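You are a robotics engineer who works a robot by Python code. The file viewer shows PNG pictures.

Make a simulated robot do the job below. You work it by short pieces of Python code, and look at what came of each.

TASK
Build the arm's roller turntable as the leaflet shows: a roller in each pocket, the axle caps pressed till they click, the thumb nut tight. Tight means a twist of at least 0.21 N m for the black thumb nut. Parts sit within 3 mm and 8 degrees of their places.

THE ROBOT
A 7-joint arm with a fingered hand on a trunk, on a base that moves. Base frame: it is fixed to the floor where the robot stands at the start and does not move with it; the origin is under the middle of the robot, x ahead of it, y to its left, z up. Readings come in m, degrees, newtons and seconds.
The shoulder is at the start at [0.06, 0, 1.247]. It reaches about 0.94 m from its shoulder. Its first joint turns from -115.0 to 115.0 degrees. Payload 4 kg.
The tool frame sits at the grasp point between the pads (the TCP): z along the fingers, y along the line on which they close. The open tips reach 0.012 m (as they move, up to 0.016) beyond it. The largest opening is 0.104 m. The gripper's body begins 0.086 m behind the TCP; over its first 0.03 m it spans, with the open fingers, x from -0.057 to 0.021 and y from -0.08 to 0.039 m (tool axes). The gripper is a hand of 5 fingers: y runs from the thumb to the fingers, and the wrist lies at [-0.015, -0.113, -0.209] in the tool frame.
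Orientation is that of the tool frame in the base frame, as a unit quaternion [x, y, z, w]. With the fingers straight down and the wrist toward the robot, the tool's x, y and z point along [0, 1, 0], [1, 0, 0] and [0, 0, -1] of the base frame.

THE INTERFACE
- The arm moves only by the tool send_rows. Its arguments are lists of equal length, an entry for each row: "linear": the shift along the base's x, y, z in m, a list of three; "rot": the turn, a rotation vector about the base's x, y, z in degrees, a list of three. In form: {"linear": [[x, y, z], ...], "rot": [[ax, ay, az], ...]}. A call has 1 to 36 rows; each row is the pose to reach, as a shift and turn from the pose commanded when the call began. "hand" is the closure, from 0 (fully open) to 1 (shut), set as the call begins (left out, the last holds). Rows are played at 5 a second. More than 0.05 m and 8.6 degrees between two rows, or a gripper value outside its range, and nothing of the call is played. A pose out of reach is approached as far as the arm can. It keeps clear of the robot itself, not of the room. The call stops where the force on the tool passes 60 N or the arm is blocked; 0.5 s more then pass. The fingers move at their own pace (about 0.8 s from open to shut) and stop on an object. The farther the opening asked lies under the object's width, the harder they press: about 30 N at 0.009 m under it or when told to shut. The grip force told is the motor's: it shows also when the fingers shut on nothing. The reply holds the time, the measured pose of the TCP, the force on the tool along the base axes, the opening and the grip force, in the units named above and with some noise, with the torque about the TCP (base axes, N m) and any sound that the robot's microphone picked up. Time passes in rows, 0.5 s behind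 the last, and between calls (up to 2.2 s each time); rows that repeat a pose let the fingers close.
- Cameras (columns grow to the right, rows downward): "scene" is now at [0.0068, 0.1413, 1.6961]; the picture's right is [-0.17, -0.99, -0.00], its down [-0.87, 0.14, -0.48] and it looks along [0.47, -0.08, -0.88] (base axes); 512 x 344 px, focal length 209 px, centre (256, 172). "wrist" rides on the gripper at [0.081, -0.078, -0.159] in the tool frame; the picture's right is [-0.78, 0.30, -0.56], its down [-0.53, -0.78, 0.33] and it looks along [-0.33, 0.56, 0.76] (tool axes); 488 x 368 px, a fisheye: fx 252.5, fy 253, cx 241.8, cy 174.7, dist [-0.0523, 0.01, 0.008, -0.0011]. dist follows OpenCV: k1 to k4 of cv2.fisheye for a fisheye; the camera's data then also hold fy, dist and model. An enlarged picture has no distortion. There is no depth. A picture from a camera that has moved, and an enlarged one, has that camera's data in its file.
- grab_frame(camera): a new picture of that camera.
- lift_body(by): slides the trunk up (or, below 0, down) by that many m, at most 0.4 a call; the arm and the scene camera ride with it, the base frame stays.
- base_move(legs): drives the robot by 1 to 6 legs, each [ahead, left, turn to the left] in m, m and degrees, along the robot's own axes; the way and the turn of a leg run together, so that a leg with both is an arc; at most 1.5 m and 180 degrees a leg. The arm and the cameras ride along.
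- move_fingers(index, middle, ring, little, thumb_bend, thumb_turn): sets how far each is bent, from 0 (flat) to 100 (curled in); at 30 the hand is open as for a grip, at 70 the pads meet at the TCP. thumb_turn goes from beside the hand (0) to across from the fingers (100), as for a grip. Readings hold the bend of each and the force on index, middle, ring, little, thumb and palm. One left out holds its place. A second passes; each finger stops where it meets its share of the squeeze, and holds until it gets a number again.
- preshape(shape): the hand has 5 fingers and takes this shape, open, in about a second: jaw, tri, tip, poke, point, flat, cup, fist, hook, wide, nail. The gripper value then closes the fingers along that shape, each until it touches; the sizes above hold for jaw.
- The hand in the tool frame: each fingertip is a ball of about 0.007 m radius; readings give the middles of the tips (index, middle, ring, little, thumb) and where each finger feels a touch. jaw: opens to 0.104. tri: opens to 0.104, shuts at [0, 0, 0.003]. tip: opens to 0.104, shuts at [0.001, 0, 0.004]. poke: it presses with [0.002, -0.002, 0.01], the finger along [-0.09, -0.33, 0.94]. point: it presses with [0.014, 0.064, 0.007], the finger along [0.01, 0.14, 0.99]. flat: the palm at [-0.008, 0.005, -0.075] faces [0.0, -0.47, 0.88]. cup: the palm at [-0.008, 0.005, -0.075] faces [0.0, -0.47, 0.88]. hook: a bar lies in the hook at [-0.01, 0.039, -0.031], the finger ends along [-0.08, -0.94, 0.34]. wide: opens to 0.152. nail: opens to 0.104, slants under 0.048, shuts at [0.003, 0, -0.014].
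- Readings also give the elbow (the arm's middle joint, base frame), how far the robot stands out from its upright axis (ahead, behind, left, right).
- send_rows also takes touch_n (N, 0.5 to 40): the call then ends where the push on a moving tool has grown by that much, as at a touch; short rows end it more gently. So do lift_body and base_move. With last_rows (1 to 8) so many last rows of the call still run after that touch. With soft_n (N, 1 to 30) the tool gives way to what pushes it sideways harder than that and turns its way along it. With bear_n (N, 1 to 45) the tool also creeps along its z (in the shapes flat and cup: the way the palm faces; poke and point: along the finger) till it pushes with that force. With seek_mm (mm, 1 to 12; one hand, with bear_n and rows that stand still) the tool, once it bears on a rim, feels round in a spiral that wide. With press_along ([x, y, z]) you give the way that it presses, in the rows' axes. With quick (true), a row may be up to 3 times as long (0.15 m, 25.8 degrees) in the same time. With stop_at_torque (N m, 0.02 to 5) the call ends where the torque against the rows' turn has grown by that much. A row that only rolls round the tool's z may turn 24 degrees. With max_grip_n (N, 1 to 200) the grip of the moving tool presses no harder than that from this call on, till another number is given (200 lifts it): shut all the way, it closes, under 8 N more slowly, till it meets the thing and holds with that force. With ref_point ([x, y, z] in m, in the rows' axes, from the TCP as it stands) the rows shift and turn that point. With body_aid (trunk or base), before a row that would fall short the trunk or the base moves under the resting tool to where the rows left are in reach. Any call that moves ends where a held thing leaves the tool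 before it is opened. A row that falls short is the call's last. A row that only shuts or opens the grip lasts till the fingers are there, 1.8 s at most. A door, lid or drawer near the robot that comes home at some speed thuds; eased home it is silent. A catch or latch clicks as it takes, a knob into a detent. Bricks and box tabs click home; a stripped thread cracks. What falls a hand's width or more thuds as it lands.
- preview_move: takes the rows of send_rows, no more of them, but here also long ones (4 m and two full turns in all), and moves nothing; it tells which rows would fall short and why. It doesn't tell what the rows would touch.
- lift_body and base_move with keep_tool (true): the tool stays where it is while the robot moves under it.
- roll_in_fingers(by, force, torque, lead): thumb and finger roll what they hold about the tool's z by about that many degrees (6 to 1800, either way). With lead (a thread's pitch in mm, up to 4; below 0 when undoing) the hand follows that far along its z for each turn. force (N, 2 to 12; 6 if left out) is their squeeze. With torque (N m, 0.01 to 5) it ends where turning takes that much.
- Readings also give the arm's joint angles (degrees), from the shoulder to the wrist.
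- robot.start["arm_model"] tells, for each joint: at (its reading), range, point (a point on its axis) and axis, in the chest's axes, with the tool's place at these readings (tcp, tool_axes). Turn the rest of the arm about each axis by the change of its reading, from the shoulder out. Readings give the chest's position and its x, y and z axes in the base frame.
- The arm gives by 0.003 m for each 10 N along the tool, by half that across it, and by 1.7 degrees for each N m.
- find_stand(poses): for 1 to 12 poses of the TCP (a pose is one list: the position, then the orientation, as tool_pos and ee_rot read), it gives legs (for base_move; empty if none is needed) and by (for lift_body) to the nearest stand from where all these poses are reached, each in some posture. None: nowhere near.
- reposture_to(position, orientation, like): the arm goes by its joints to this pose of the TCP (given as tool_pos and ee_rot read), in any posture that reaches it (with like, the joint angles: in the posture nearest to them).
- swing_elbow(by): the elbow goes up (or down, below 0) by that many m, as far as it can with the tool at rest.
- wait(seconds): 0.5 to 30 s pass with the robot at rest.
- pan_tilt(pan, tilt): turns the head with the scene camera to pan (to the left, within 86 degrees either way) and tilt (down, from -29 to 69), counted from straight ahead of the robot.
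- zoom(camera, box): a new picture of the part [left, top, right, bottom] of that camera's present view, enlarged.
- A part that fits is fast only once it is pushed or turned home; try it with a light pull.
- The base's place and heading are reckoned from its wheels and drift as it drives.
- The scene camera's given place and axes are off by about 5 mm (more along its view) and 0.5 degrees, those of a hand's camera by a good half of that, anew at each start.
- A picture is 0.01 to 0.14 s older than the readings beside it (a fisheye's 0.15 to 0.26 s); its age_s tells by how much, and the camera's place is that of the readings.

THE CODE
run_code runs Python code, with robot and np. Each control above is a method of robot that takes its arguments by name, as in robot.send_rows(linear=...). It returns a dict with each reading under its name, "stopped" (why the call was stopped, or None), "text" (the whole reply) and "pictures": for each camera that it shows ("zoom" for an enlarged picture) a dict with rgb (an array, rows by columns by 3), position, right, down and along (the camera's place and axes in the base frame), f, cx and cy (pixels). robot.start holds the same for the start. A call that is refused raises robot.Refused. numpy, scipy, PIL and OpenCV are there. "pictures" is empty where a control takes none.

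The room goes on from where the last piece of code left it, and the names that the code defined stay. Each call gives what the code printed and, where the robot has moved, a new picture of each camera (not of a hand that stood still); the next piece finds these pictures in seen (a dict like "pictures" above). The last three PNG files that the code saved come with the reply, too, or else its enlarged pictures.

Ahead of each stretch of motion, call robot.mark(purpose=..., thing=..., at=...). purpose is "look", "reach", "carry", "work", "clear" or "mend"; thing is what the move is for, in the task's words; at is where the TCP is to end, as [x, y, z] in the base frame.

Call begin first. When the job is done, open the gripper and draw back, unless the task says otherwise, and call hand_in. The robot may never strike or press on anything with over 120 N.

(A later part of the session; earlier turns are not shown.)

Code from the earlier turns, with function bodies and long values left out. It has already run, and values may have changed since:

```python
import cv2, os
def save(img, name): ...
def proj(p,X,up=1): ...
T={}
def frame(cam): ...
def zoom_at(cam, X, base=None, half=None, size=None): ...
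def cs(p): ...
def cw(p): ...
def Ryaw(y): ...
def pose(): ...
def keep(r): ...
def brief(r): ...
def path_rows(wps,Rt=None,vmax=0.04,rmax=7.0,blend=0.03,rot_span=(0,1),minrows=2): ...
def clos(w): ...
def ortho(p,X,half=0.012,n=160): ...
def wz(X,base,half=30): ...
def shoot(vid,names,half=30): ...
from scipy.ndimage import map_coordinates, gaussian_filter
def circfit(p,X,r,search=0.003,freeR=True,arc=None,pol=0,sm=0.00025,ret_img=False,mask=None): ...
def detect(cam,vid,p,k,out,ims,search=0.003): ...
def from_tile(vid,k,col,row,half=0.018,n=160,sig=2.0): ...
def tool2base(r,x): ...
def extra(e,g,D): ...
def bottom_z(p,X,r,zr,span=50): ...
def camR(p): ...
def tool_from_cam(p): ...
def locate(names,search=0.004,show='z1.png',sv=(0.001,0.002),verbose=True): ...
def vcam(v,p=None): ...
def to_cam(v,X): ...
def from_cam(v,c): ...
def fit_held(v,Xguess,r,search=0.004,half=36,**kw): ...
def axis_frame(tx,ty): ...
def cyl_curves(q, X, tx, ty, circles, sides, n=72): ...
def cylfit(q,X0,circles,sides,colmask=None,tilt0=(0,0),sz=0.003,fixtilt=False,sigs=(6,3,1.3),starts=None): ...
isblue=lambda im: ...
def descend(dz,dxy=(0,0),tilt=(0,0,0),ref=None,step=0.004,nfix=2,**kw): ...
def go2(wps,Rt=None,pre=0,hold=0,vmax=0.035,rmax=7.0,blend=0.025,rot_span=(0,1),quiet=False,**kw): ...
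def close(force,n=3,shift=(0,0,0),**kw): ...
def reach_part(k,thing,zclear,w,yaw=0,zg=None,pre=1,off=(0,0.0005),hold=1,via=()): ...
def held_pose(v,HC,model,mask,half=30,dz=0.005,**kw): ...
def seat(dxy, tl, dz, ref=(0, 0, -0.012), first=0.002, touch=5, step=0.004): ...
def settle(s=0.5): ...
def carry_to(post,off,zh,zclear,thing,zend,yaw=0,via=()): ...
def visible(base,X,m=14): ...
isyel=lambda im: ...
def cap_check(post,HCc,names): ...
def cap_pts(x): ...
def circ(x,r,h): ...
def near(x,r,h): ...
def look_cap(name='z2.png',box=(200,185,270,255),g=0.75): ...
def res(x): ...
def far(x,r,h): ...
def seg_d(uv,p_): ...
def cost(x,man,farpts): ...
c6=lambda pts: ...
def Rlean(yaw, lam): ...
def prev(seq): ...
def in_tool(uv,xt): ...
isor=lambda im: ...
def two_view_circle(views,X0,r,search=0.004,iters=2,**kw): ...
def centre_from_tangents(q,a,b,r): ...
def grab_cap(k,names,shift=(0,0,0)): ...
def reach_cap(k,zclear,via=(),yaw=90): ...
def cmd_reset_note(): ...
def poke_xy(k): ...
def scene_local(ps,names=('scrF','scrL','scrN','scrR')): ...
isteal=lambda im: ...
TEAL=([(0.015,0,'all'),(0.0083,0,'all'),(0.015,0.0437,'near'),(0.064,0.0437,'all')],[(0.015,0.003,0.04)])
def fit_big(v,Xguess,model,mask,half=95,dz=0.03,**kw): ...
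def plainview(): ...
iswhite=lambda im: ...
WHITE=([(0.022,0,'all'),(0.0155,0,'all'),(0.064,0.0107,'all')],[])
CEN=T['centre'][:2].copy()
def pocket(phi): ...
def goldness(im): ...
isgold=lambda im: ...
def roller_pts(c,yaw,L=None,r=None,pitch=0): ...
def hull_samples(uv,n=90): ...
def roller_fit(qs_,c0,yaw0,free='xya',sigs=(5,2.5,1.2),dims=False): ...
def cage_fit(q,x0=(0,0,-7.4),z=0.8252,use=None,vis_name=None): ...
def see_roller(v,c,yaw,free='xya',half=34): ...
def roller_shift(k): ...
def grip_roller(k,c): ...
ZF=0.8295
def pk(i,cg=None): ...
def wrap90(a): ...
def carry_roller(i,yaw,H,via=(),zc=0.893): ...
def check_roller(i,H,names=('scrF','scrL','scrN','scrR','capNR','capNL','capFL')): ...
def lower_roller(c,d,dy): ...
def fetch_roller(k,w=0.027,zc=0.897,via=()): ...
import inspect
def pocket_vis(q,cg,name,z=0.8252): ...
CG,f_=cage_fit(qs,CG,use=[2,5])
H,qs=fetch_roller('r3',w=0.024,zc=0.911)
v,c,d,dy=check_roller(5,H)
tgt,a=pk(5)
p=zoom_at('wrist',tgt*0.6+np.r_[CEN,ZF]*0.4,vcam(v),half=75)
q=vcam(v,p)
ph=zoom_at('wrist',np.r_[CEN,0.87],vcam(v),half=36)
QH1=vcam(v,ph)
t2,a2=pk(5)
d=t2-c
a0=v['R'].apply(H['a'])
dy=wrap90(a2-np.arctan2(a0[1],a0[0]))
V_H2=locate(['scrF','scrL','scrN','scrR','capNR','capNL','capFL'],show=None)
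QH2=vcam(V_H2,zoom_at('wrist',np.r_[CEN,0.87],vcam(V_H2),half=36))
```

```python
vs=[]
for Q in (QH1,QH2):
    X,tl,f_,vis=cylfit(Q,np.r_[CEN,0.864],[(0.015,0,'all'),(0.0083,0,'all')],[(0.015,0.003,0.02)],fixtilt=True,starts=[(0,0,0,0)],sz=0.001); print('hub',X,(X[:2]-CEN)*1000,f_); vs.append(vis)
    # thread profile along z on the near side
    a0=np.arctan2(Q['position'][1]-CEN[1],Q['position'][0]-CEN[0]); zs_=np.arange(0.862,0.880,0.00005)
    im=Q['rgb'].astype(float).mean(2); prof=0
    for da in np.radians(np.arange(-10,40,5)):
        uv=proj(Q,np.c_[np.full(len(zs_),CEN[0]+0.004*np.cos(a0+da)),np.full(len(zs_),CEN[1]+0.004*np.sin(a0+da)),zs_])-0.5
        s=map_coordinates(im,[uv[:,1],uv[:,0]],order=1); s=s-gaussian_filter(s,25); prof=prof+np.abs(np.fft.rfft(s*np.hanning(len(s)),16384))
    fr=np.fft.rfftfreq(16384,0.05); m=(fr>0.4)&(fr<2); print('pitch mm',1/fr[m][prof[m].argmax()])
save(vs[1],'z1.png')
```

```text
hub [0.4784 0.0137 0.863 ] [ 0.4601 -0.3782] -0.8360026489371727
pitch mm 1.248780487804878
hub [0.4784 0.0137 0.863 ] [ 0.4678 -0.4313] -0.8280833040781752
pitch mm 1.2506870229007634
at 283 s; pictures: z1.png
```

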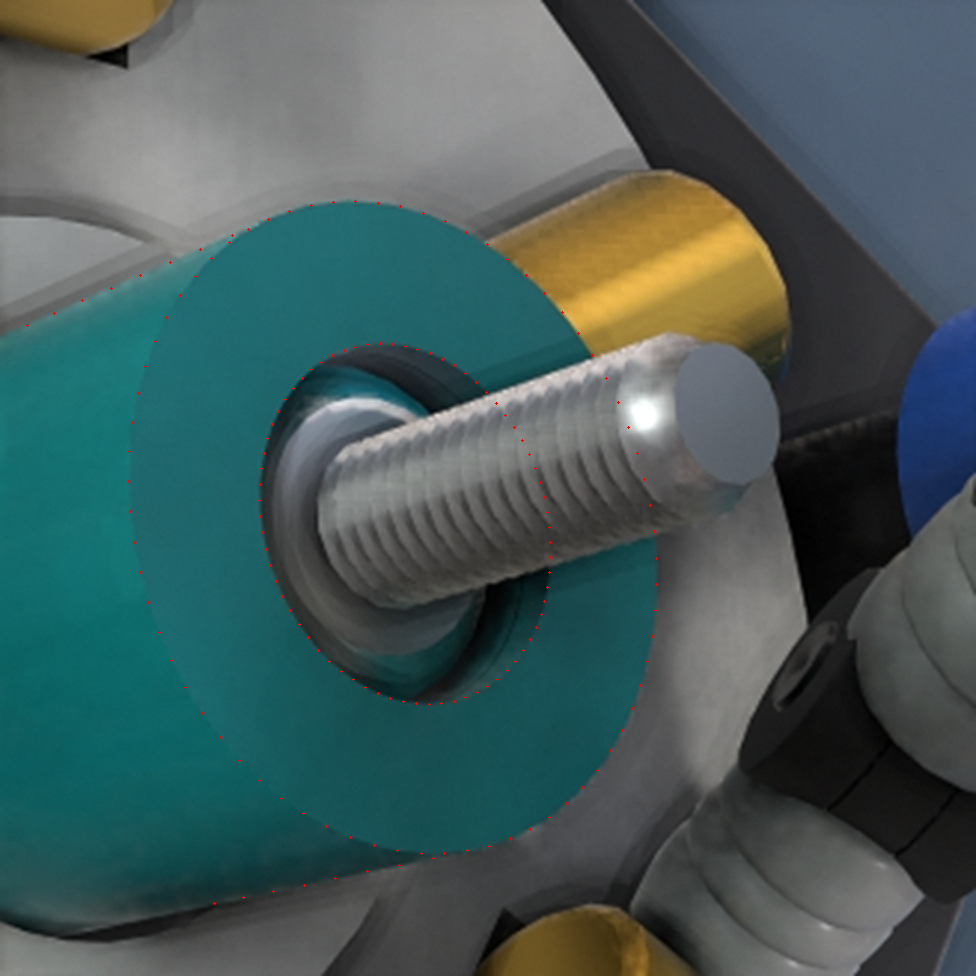

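```python
HUB=np.array([0.4783,0.0137,0.863])
bs,_=frame('scene'); ps=zoom_at('scene',T['orange'],cs(bs)); qs=cs(ps)
ORANGE=([(0.024,0,'all'),(0.0155,0,'all'),(0.064,0.013,'all')],[])
X,tl,f_,vis=cylfit(qs,T['orange'],*ORANGE,colmask=isor,fixtilt=True,starts=[(0,0,0,0)],sz=0.0005); print(X,f_); save(vis,'z1.png')
for yaw in (23.6,50,70,90,113.6):
    print('--- yaw',yaw)
    p0,Rc=pose()
    prev([([p0[0],p0[1],0.912],Rc),(np.r_[X[:2],0.88],Ryaw(yaw)),(np.r_[X[:2],0.822],Ryaw(yaw)),(np.r_[X[:2],0.92],Ryaw(yaw)),(np.r_[CEN,0.92],Ryaw(yaw)),(np.r_[CEN,0.858],Ryaw(yaw))])
```

```text
[0.3467 0.2248 0.8247] -0.9996926850989702
--- yaw 23.6
every row is in reach
fingertips at the last pose, as now bent (base frame): [[0.488, 0.02, 0.854], [0.479, 0.006, 0.916], [0.483, -0.01, 0.924], [0.486, -0.022, 0.929], [0.463, 0.009, 0.855]]
--- yaw 50
every row is in reach
fingertips at the last pose, as now bent (base frame): [[0.484, 0.024, 0.854], [0.482, 0.007, 0.916], [0.494, -0.005, 0.924], [0.502, -0.014, 0.929], [0.467, 0.003, 0.855]]
--- yaw 70
every row is in reach
fingertips at the last pose, as now bent (base frame): [[0.481, 0.026, 0.854], [0.484, 0.009, 0.916], [0.499, 0.002, 0.924], [0.51, -0.004, 0.929], [0.471, 0.0, 0.855]]
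--- yaw 90
every row is in reach
fingertips at the last pose, as now bent (base frame): [[0.476, 0.026, 0.854], [0.485, 0.012, 0.916], [0.502, 0.01, 0.924], [0.514, 0.008, 0.929], [0.476, -0.001, 0.855]]
--- yaw 113.6
every row is in reach
fingertips at the last pose, as now bent (base frame): [[0.472, 0.025, 0.854], [0.485, 0.015, 0.916], [0.502, 0.02, 0.924], [0.514, 0.023, 0.929], [0.482, 0.0, 0.855]]
at 283 s; pictures: scene, wrist, z1.png
```

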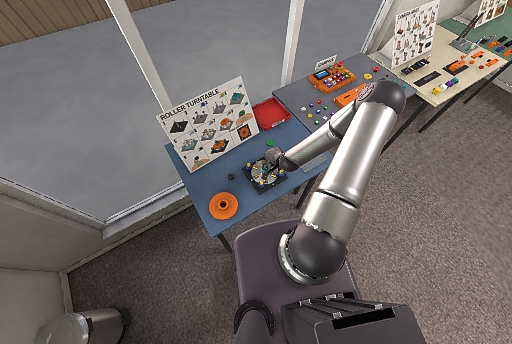

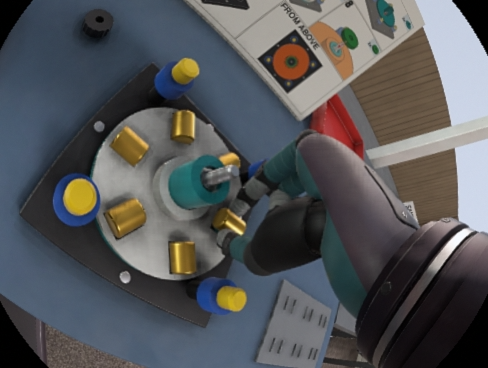

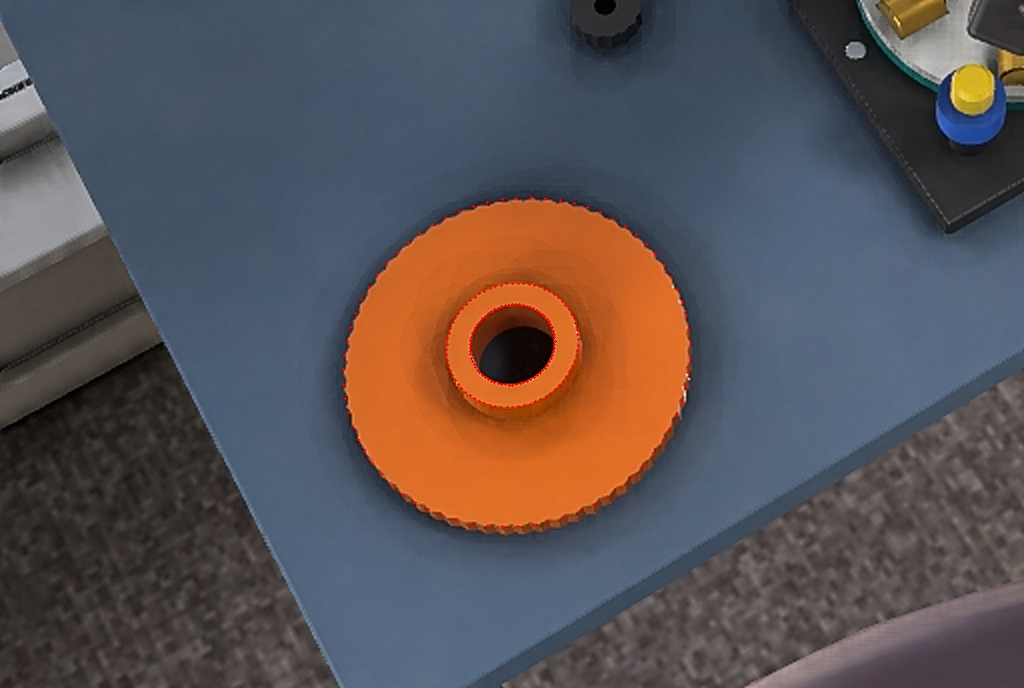

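```python
Ro=Ryaw(23.6); OC=np.array([0.3467,0.2248,0.8247]); p0,_=pose()
tgt=OC-Ro.apply([-0.002,0,0])+[0.001,0.0005,0]
robot.mark(purpose='reach',thing='orange disc',at=[float(tgt[0]),float(tgt[1]),0.8235])
P_,Q=path_rows([[p0[0],p0[1],0.914],[tgt[0]+0.01,tgt[1]-0.02,0.914],[tgt[0],tgt[1],0.862]],Ro,0.038,7.0,0.022,(0.3,0.9))
P_=np.r_[[[0,0,0.0005]],P_]; Q=np.r_[np.zeros((1,3)),Q]
r=keep(robot.send_rows(linear=P_.tolist(),rot=Q.tolist(),hand=clos(0.024))); brief(r)
r=keep(robot.preshape(shape='tri')); brief(r); print(r['fingertips'])
v=plainview(); X,tl,f_,vis=fit_big(v,OC,ORANGE,isor,half=95,dz=0.005,fixtilt=True,starts=[(0,0,0,0)],sz=0.0005); print(X,f_,v['tool'],v['R'].inv().apply(X-v['tool'])); save(vis,'z1.png')
bs,_=frame('scene'); ps=zoom_at('scene',np.array([0.478,0.014,0.83]),cs(bs)); save(ps['rgb'],'z2.png')
```

```text
t 288.1 pos [0.3461 0.2276 0.863 ] rot [-0.41 -0.08 23.57] F [0.2, -0.9, -0.1] M [0.0, 0.0, 0.02] w 0.0236 gf 0.1 ff [0.0, 0.0, 0.0, 0.0, 0.0, 0.0] stopped None
    joints allow a turn about the tool's z of : [240.0, -250.0]
t 289.0 pos [0.3462 0.2275 0.8631] rot [-0.41 -0.08 23.57] F [-0.5, 0.3, 0.7] M [-0.01, 0.0, -0.01] w 0.1001 gf 0.0 ff [0.1, 0.1, 0.1, 0.1, 0.0, 0.0] stopped None
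[[0.008, 0.0575, 0.0033], [-0.0088, 0.0535, 0.0043], [-0.0246, -0.0069, -0.055], [-0.0357, -0.008, -0.0618], [0.0006, -0.0593, 0.0027]]
[0.3484 0.2254 0.8243] -0.899049144954775 [0.3479 0.2273 0.8621] [-0.0017 -0.0003  0.0378]
at 289 s; pictures: scene, wrist, z1.png, z2.png
```

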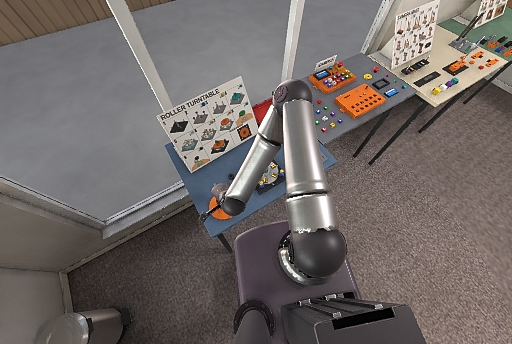

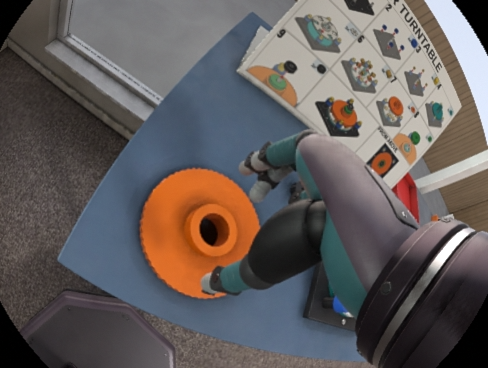

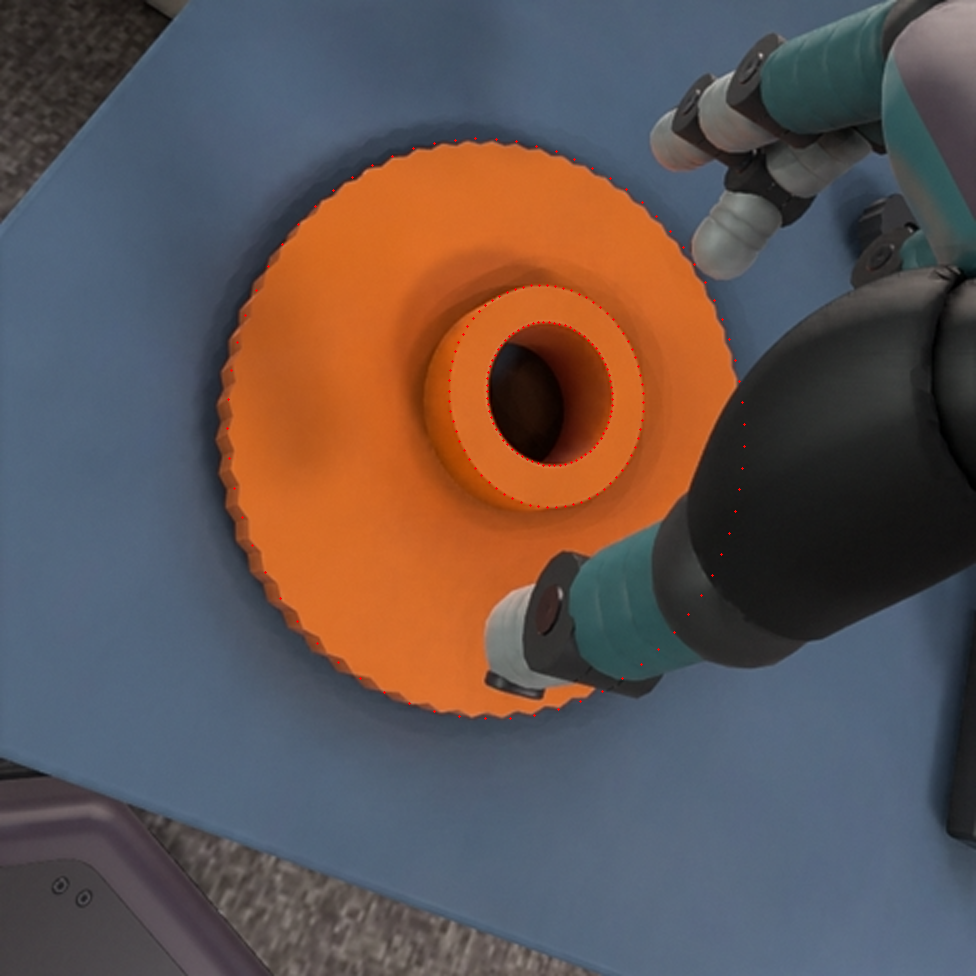

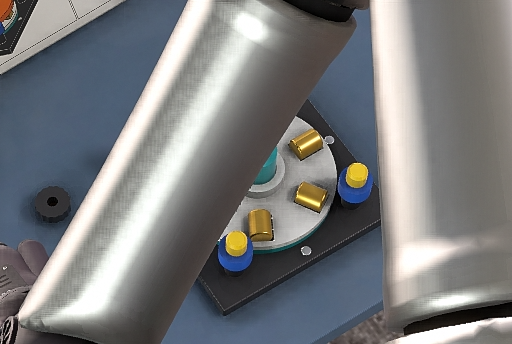

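```python
q=vcam(v,zoom_at('wrist',X-[0,0,0.008],vcam(v),half=38))
print('hub bottom',bottom_z(q,X,0.024,(X[2]-0.02,X[2]-0.005)))
q2=vcam(v,zoom_at('wrist',X-[0,0,0.008],vcam(v),half=90))
for dep in (0.010,0.011,0.012,0.013,0.014):
    Xn,rr,_=circfit(q2,X-[0,0,dep],0.0635,search=0.003,arc=(200,420)); print(dep,(Xn-X)[:2]*1000,rr)
Xn,rr,_=circfit(q,X,0.024,search=0.002); print(Xn,rr); Xn,rr,_=circfit(q,X,0.0155,search=0.002); print(Xn,rr)
save(cv2.resize(q['rgb'],None,fx=2,fy=2),'z1.png')
```

```text
hub bottom [(np.float64(0.8082), np.float64(0.7)), (np.float64(0.8107), np.float64(1.0))]
0.01 [-2.3438  1.1861] 0.062536411310596
0.011 [-1.8195  0.9733] 0.06281395985169107
0.012 [-1.2674  0.6981] 0.06317337538159043
0.013 [-0.8322  0.5622] 0.06346026601386921
0.014 [-0.3038  0.2788] 0.06372178103491452
[0.3485 0.2254 0.8243] 0.0239517045589388
[0.3485 0.2254 0.8243] 0.015411582327289104
at 289 s; pictures: z1.png
```

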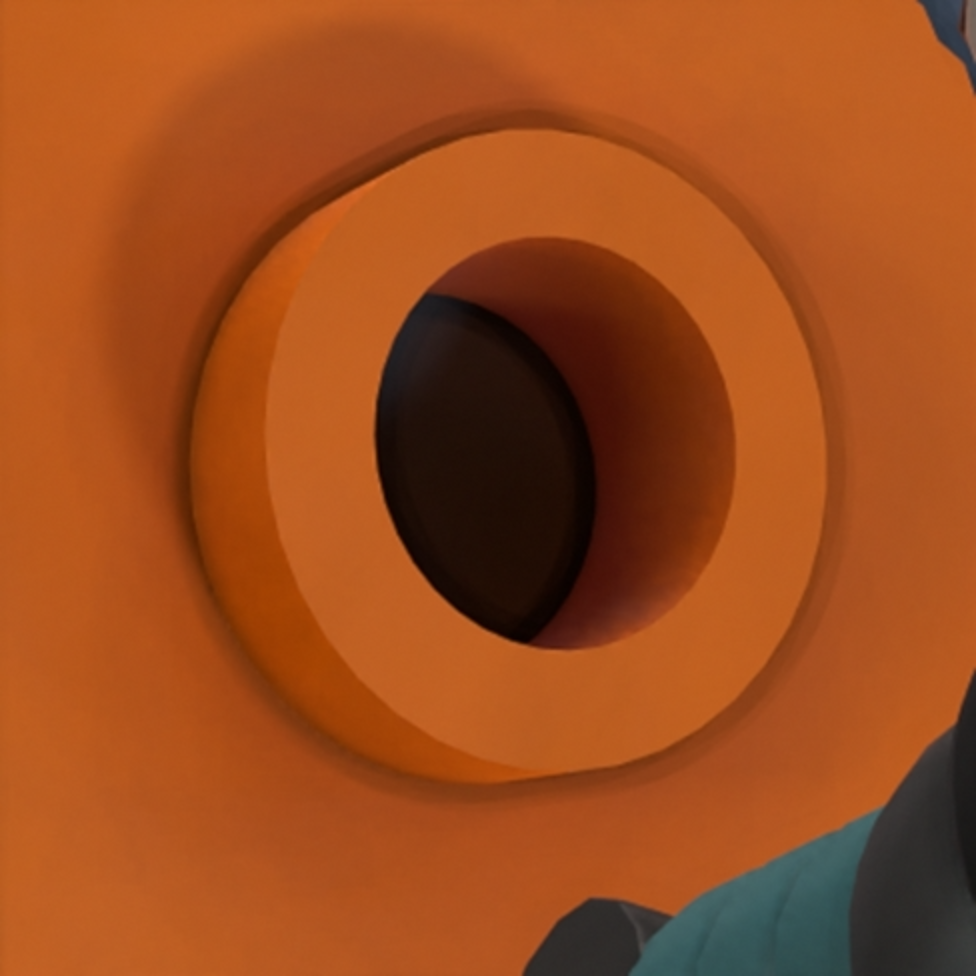

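```python
ORANGE=([(0.024,0,'all'),(0.0154,0,'all'),(0.024,0.014,'near'),(0.0637,0.014,'all')],[])
p0,Rc=pose(); d=Rc.apply([-0.0017,0.0005,0]); d[2]=-0.0383
r=go2([p0+[d[0],d[1],-0.015],p0+d],vmax=0.011,hand=clos(0.064),hold=1)
r=close(12,n=6); print(r['fingertips'])
v=plainview(); Xg=v['tool']+v['R'].apply([0,0,0]); Xg[2]=0.8243
X,tl,f_,vis=fit_big(v,Xg,ORANGE,isor,half=105,dz=0.007,sz=0.001); print(X,np.degrees(tl),f_,v['tool'],v['R'].inv().apply(X-v['tool'])); save(vis,'z1.png')
HO=to_cam(v,X); HO0=HO.copy()
```

```text
t 290.6 pos [0.348  0.2268 0.8255] rot [-0.33 -0.16 23.67] F [-0.2, -0.1, -0.2] M [0.0, -0.02, 0.01] w 0.0639 gf 0.0 ff [0.0, 0.0, 0.0, 0.0, 0.1, 0.0] stopped None
    joints allow a turn about the tool's z of : [160.0, -250.0]
t 293.0 pos [0.3479 0.2268 0.8253] rot [-0.33  0.   23.67] F [0.0, 1.0, -0.3] M [-0.03, 0.01, 0.0] w 0.0398 gf 12.3 ff [6.1, 5.5, 0.1, 0.0, 11.2, 0.0] stopped None
    mean force : [0.09, 0.04, 0.07]
    touch : [[0.0076, 0.0228, 0.0042], [-0.0084, 0.0221, 0.0039], None, None, [0.0001, -0.0239, 0.0028]]
    joints allow a turn about the tool's z of : [160.0, -250.0]
[[0.0097, 0.0268, 0.004], [-0.0096, 0.0276, 0.0037], [-0.0254, -0.0064, -0.0641], [-0.037, -0.0059, -0.0689], [0.0006, -0.0295, 0.0032]]
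[0.347  0.2252 0.8232] [ 0.8784 -0.1174] -0.8181127412824639 [0.3476 0.2256 0.8228] [-0.0001 -0.0007 -0.0004]
at 293 s; pictures: scene, wrist, z1.png
```

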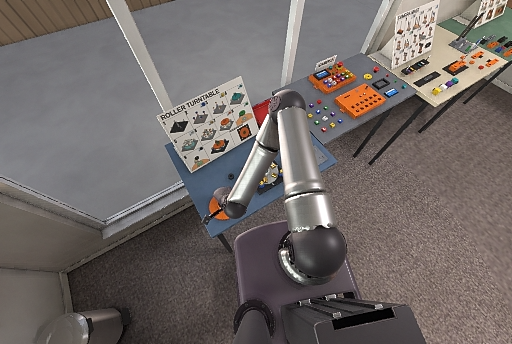

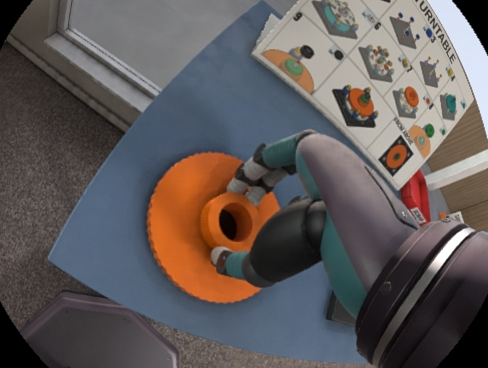

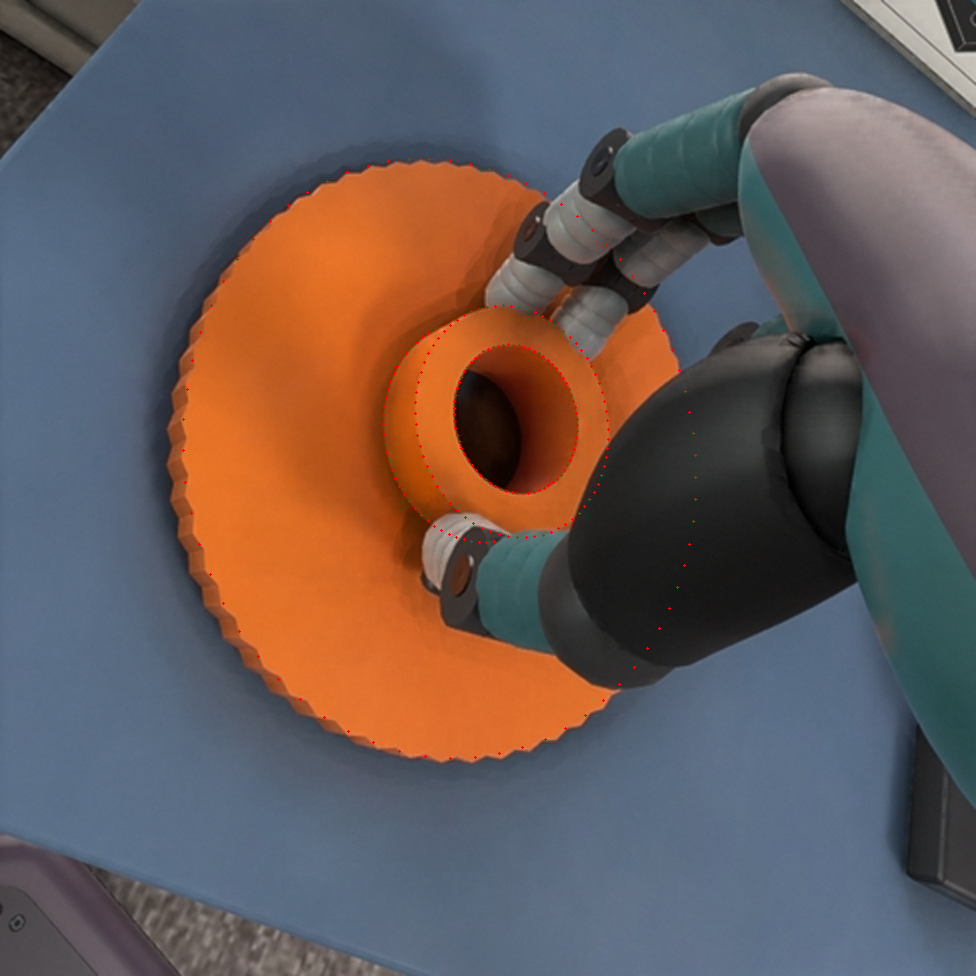

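```python
X0,_,f0,_=fit_big(v,X,ORANGE,isor,half=105,dz=0.007,sz=0.002,fixtilt=True,starts=[(0,0,0,0)]); print(X0,f0)
HO=to_cam(v,X0); HT=v['R'].inv().apply(X0-v['tool']); print(HT); TL0=tl.copy()
p0,Rc=pose()
hov=np.r_[HUB[:2],0.863+0.022+0.005]-Rc.apply(HT)+[0.0008,0.0005,0]
robot.mark(purpose='carry',thing='orange disc',at=[float(hov[0]),float(hov[1]),0.861])
r=go2([[p0[0],p0[1],0.928],[hov[0],hov[1],0.928],hov],Ro,vmax=0.03,hold=5,blend=0.02)
v=locate(['scrL','scrN','capNR','capNL','capFL'],show='z3.png')
Xp=from_cam(v,HO); X,tl,f_,vis=fit_big(v,Xp,ORANGE,isor,half=105,dz=0.007,sz=0.001); print(Xp,X,np.degrees(tl),f_); save(vis,'z1.png')
q=vcam(v,zoom_at('wrist',X-[0,0,0.012],vcam(v),half=34)); save(cv2.resize(q['rgb'],None,fx=2,fy=2,interpolation=cv2.INTER_CUBIC),'z2.png')
```

```text
[0.3472 0.2251 0.8226] -0.8160530778537717
[-0.0003 -0.0006  0.0001]
t 297.7 pos [0.4784 0.0133 0.8883] rot [ 0.16 -0.16 23.57] F [-0.1, -0.1, -0.9] M [-0.01, 0.0, 0.02] w 0.0401 gf 12.0 ff [6.2, 5.4, 0.1, 0.0, 11.6, 0.0] stopped None
    mean force : [-0.11, 0.05, -1.32]
    touch : [[0.0077, 0.0233, 0.0046], [-0.009, 0.0222, 0.0037], None, None, [0.0002, -0.0239, 0.0031]]
    joints allow a turn about the tool's z of : [360.0, -200.0]
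view 63 {'scrL': 0.1, 'scrN': 0.4, 'capNR': 1.6, 'capNL': 0.3, 'capFL': 2.4}
  reply [0.4784, 0.0133, 0.8883] cam-given [0.4787 0.0141 0.8891] [ 0.14 -0.15 23.58] pnp [0.4783 0.0128 0.889 ] [ 0.12 -0.17 23.58]
[0.4778 0.0123 0.8889] [0.4779 0.0127 0.889 ] [0.6558 0.3415] -0.8039481074331126
at 298 s; pictures: scene, wrist, z3.png, z1.png, z2.png
```

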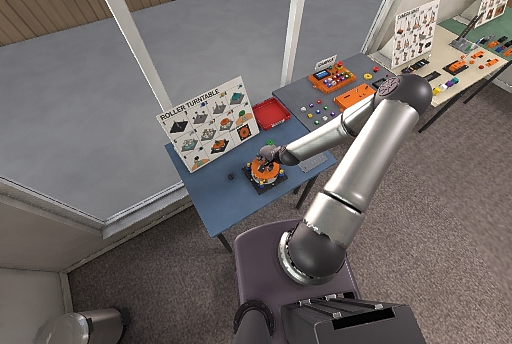

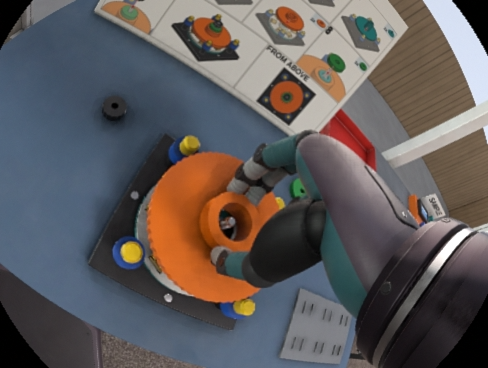

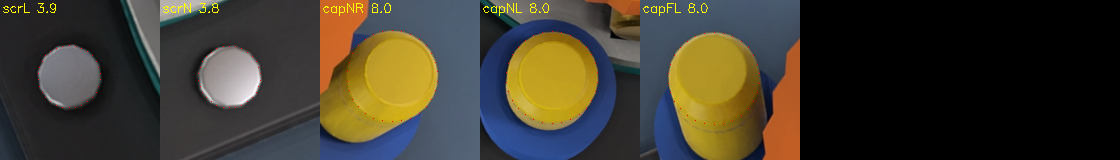

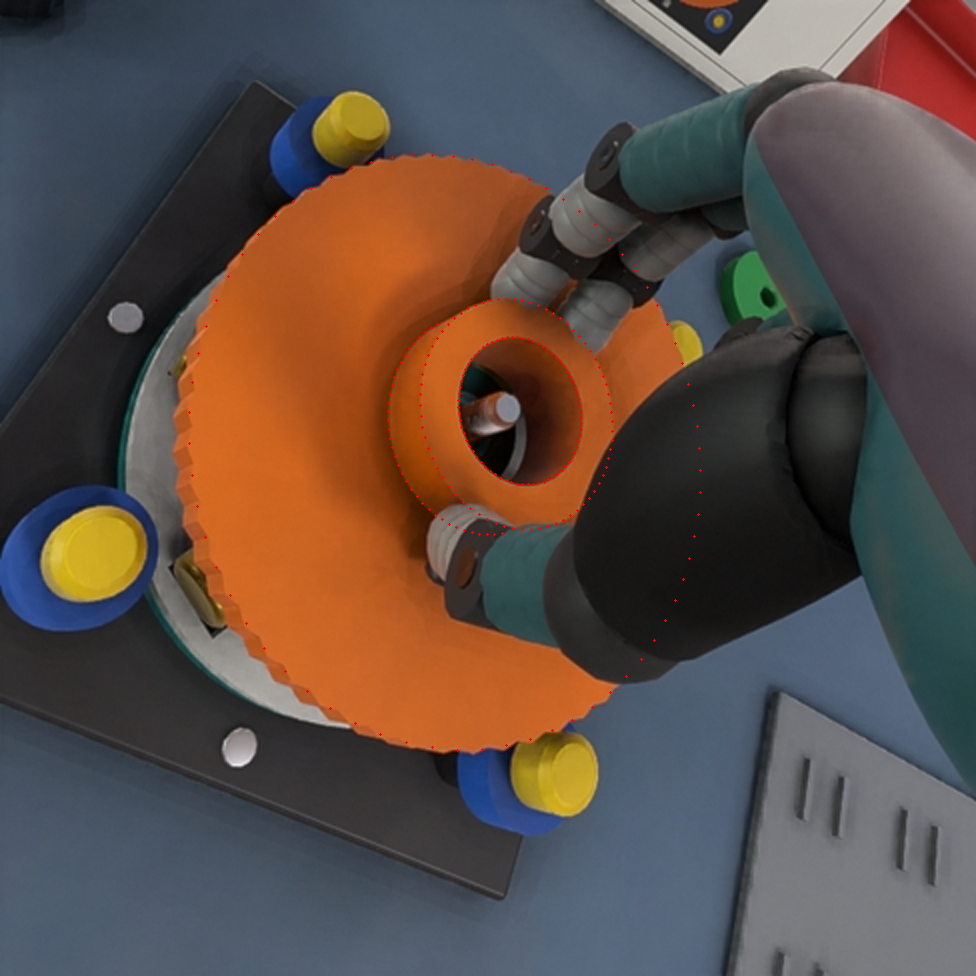

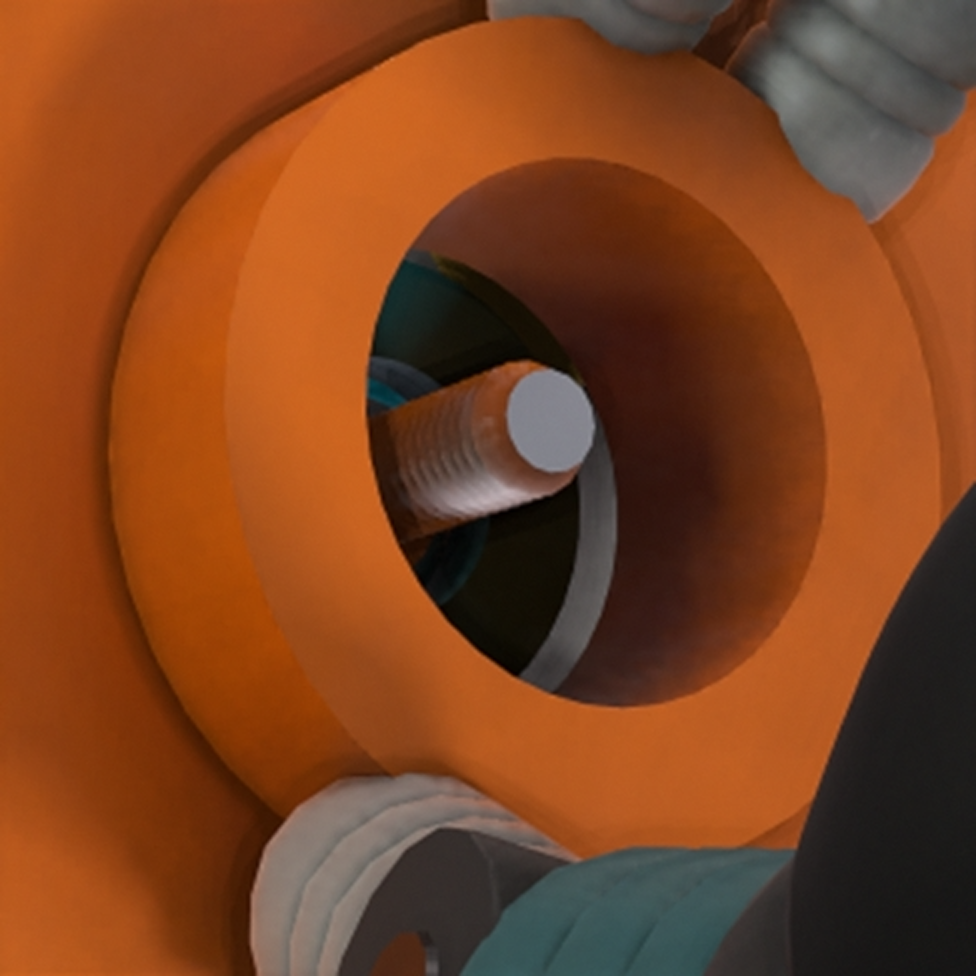

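```python
def draw_circ(vis,q,C,r,col,k=2,n=90):
    a=np.linspace(0,2*np.pi,n,endpoint=False)
    for u_,v_ in proj(q,np.c_[C[0]+r*np.cos(a),C[1]+r*np.sin(a),np.full(n,C[2])])*k: cv2.circle(vis,(int(round(u_)),int(round(v_))),1,col,-1)
vis=cv2.resize((255*(q['rgb']/255.)**0.6).astype(np.uint8),None,fx=2,fy=2,interpolation=cv2.INTER_CUBIC)
draw_circ(vis,q,HUB,0.015,(0,255,0)); draw_circ(vis,q,X-[0,0,0.022],0.0154,(255,255,0)); draw_circ(vis,q,X,0.0154,(255,0,0)); draw_circ(vis,q,np.r_[CEN,0.8845],0.0027,(0,0,255))
save(vis,'z2.png')
for z in (0.8835,0.884,0.8845,0.885):
    Xt,rr,_=circfit(q,np.r_[CEN,z],0.0027,search=0.002); print(z,(Xt[:2]-CEN)*1000,rr)
    Xt,rr,_=circfit(QH2,np.r_[CEN,z],0.0027,search=0.002); print('   H2',(Xt[:2]-CEN)*1000,rr)
Xb,rr,_=circfit(q,X-[0,0,0.022],0.0154,search=0.002,freeR=False,arc=(-80,40)); print('bore bottom',Xb)
Xt,rr,_=circfit(q,X,0.0154,search=0.002); print('bore top',Xt,rr)
Xh,rr,_=circfit(q,HUB,0.015,search=0.0012,freeR=False,arc=(-80,40)); print('hub',Xh)
bs,_=frame('scene'); ps=zoom_at('scene',np.array([0.478,0.014,0.85]),cs(bs)); qs=scene_local(ps,('scrL','scrN','scrR'))
Xs,tls,f_,vis=cylfit(qs,X,*ORANGE,colmask=isor,fixtilt=True,starts=[(0,0,0,0)],sz=0.0003); print('scene',Xs,f_); save(vis,'z1.png')
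```

```text
0.8835 [ 0.6744 -0.3028] 0.002992904850458758
   H2 [ 1.0688 -0.2415] 0.003013057116797135
0.884 [ 0.3638 -0.1785] 0.002992302963212841
   H2 [ 0.5594 -0.1182] 0.002987163482464277
0.8845 [ 0.0618 -0.0549] 0.0029772940671672346
   H2 [0.0481 0.0261] 0.0029790791268591225
0.885 [-0.2376  0.0653] 0.0029739305760814717
   H2 [-0.4472  0.1566] 0.0029660794491901264
bore bottom [0.4774 0.013  0.867 ]
bore top [0.4779 0.0127 0.889 ] 0.015467781572948756
hub [0.4783 0.0137 0.863 ]
scene offset [-0.169   0.2028  0.    ] [0.6553 0.9286 0.    ]
scene [0.4665 0.0269 0.889 ] -0.5290862718381423
at 298 s; pictures: z2.png, z1.png
```

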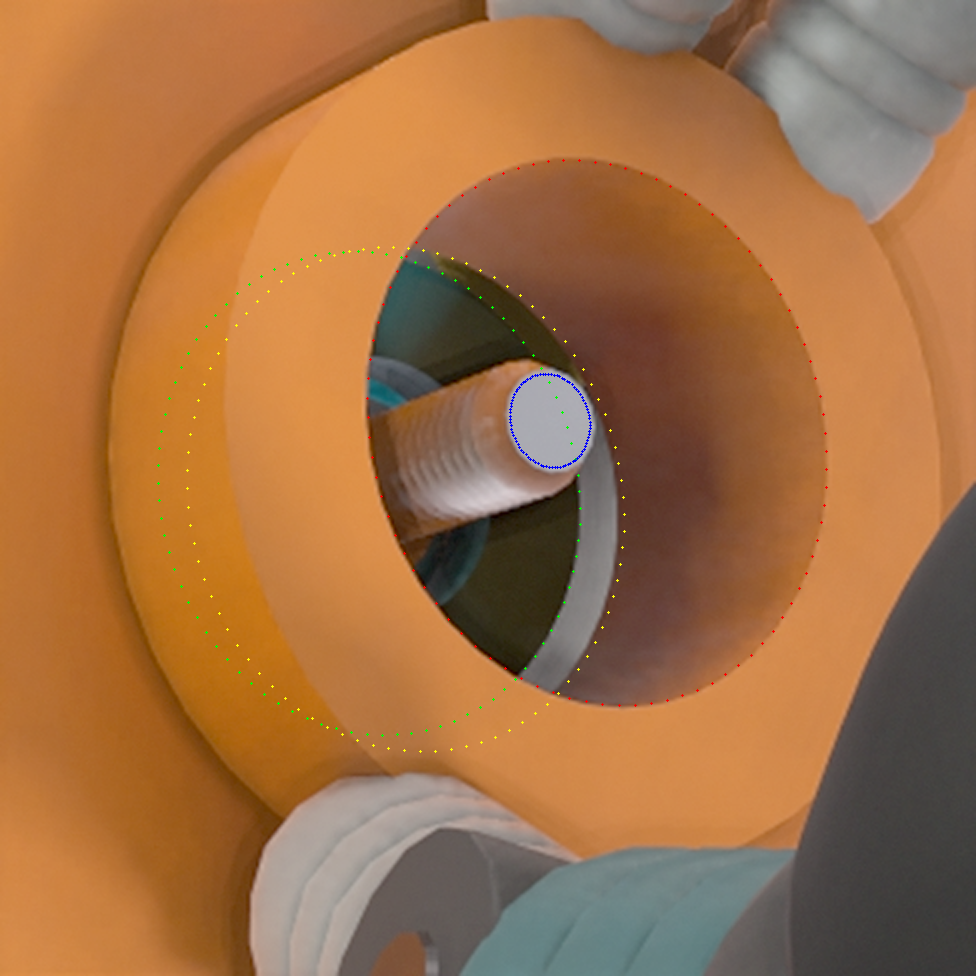

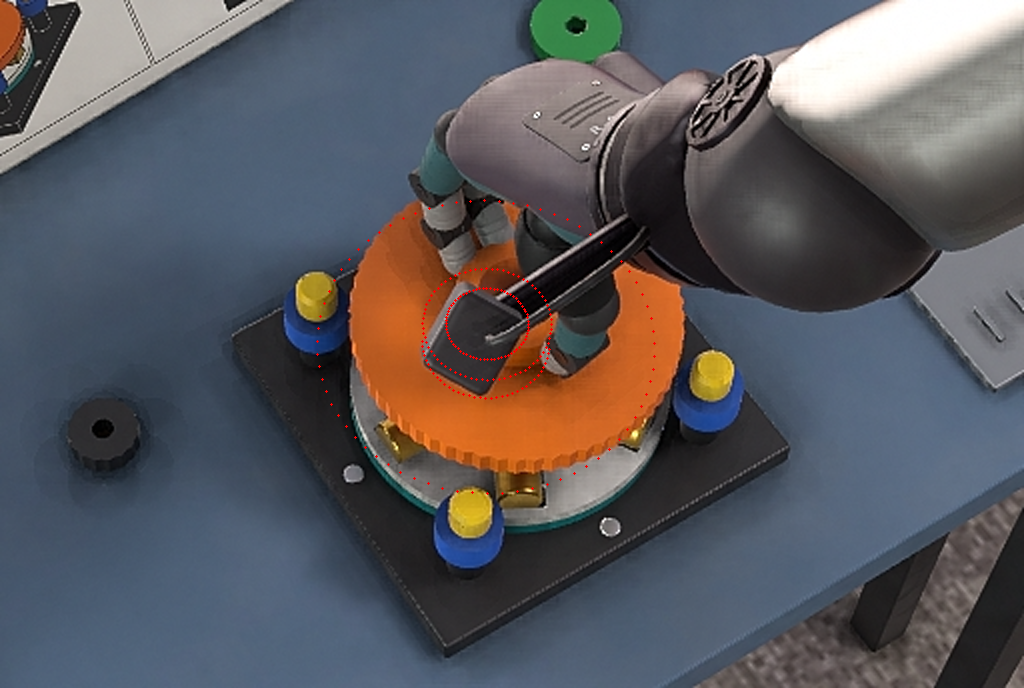

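```python
r=seat(np.array([0.0008,0.0008]),np.radians([0.4,0.5]),-0.0305,ref=(0,0,-0.022),first=0.002,touch=5,step=0.004)
look_cap('z1.png',(125,120,335,330),0.9)
```

```text
t 300.2 pos [0.4796 0.0132 0.8601] rot [ 0.08 -0.57 23.51] F [-0.1, 0.0, 2.3] M [0.03, 0.01, -0.01] w 0.0406 gf 11.8 ff [6.2, 5.6, 0.0, 0.1, 11.9, 0.1] stopped None
    touch : [[0.0083, 0.0232, 0.004], [-0.0073, 0.0223, 0.004], None, None, [0.0009, -0.0246, 0.0033]]
    joints allow a turn about the tool's z of : [320.0, -200.0]
at 300 s; pictures: scene, wrist, z1.png
```

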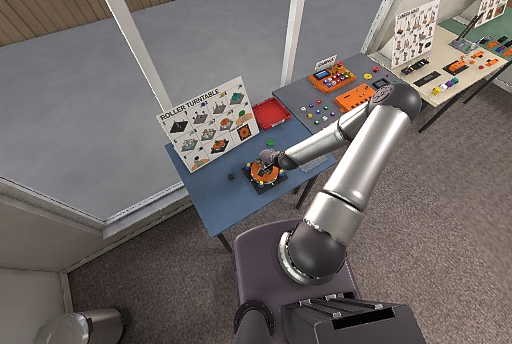

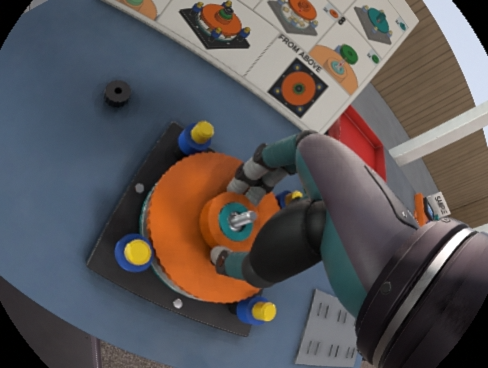

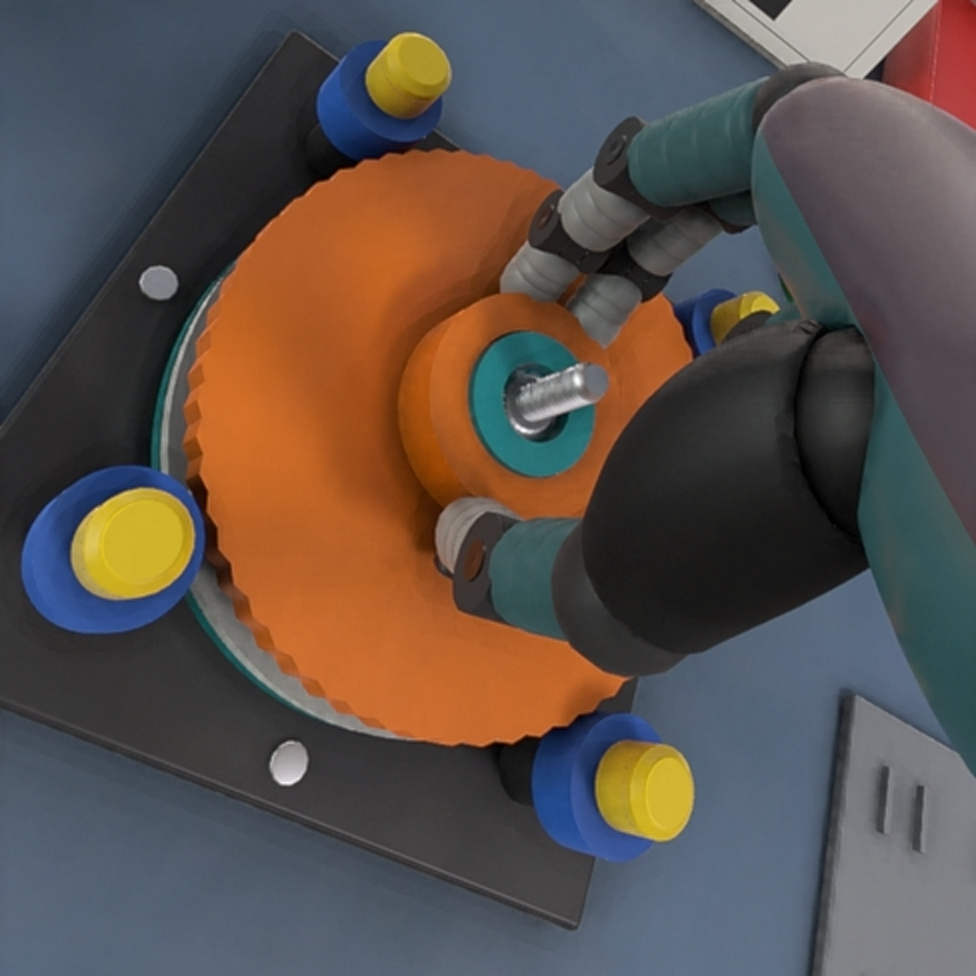

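```python
v=locate(['scrL','scrN','capNR','capNL','capFL'],show=None)
X,tl,f_,vis=fit_big(v,np.r_[HUB[:2],0.861],ORANGE,isor,half=105,dz=0.007,sz=0.002); print(X,np.degrees(tl),f_); save(vis,'z1.png')
q=vcam(v,zoom_at('wrist',X,vcam(v),half=34))
for z in (0.860,0.861,0.862,0.863):
    Xn,rr,_=circfit(q,np.r_[HUB[:2],z],0.024,search=0.002); print(z,(Xn-HUB)[:2]*1000,rr)
Xh,tl_,f_,vis=cylfit(q,HUB,[(0.015,0,'all'),(0.0083,0,'all')],[],fixtilt=True,starts=[(0,0,0,0)],sz=0.001); print('hub',Xh)
save(cv2.resize(q['rgb'],None,fx=2,fy=2,interpolation=cv2.INTER_CUBIC),'z2.png')
bs,_=frame('scene'); ps=zoom_at('scene',T['green'],cs(bs)); qs=cs(ps); QG=qs
Xg,rr,vis=circfit(qs,T['green'],0.02,search=0.003); print('green',Xg,rr); Xg2,rr,vis=circfit(qs,T['green'],0.0045,search=0.002); print(Xg2,rr)
save(ortho(qs,T['green'],0.05,600),'z3.png')
```

```text
view 64 {'scrL': 0.2, 'scrN': 0.2, 'capNR': 1.9, 'capNL': 0.8, 'capFL': 0.7}
  reply [0.4796, 0.0132, 0.8601] cam-given [0.4801 0.0143 0.8586] [-0.09 -0.66 23.62] pnp [0.4797 0.0135 0.86  ] [-0.09 -0.67 23.59]
[0.4789 0.0137 0.8607] [1.175  0.3216] -0.7867786045994056
0.86 [ 1.1146 -0.2187] 0.024118378609382634
0.861 [0.4424 0.0614] 0.02396781686782574
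0.862 [-0.1989  0.3188] 0.023820540346819782
0.863 [-0.8466  0.5801] 0.023665886966755686
hub [0.4785 0.0136 0.8628]
green [ 0.6542 -0.0498  0.8099] 0.02001041791085327
[ 0.6537 -0.0497  0.8099] 0.004131368174603201
at 300 s; pictures: z1.png, z2.png, z3.png
```

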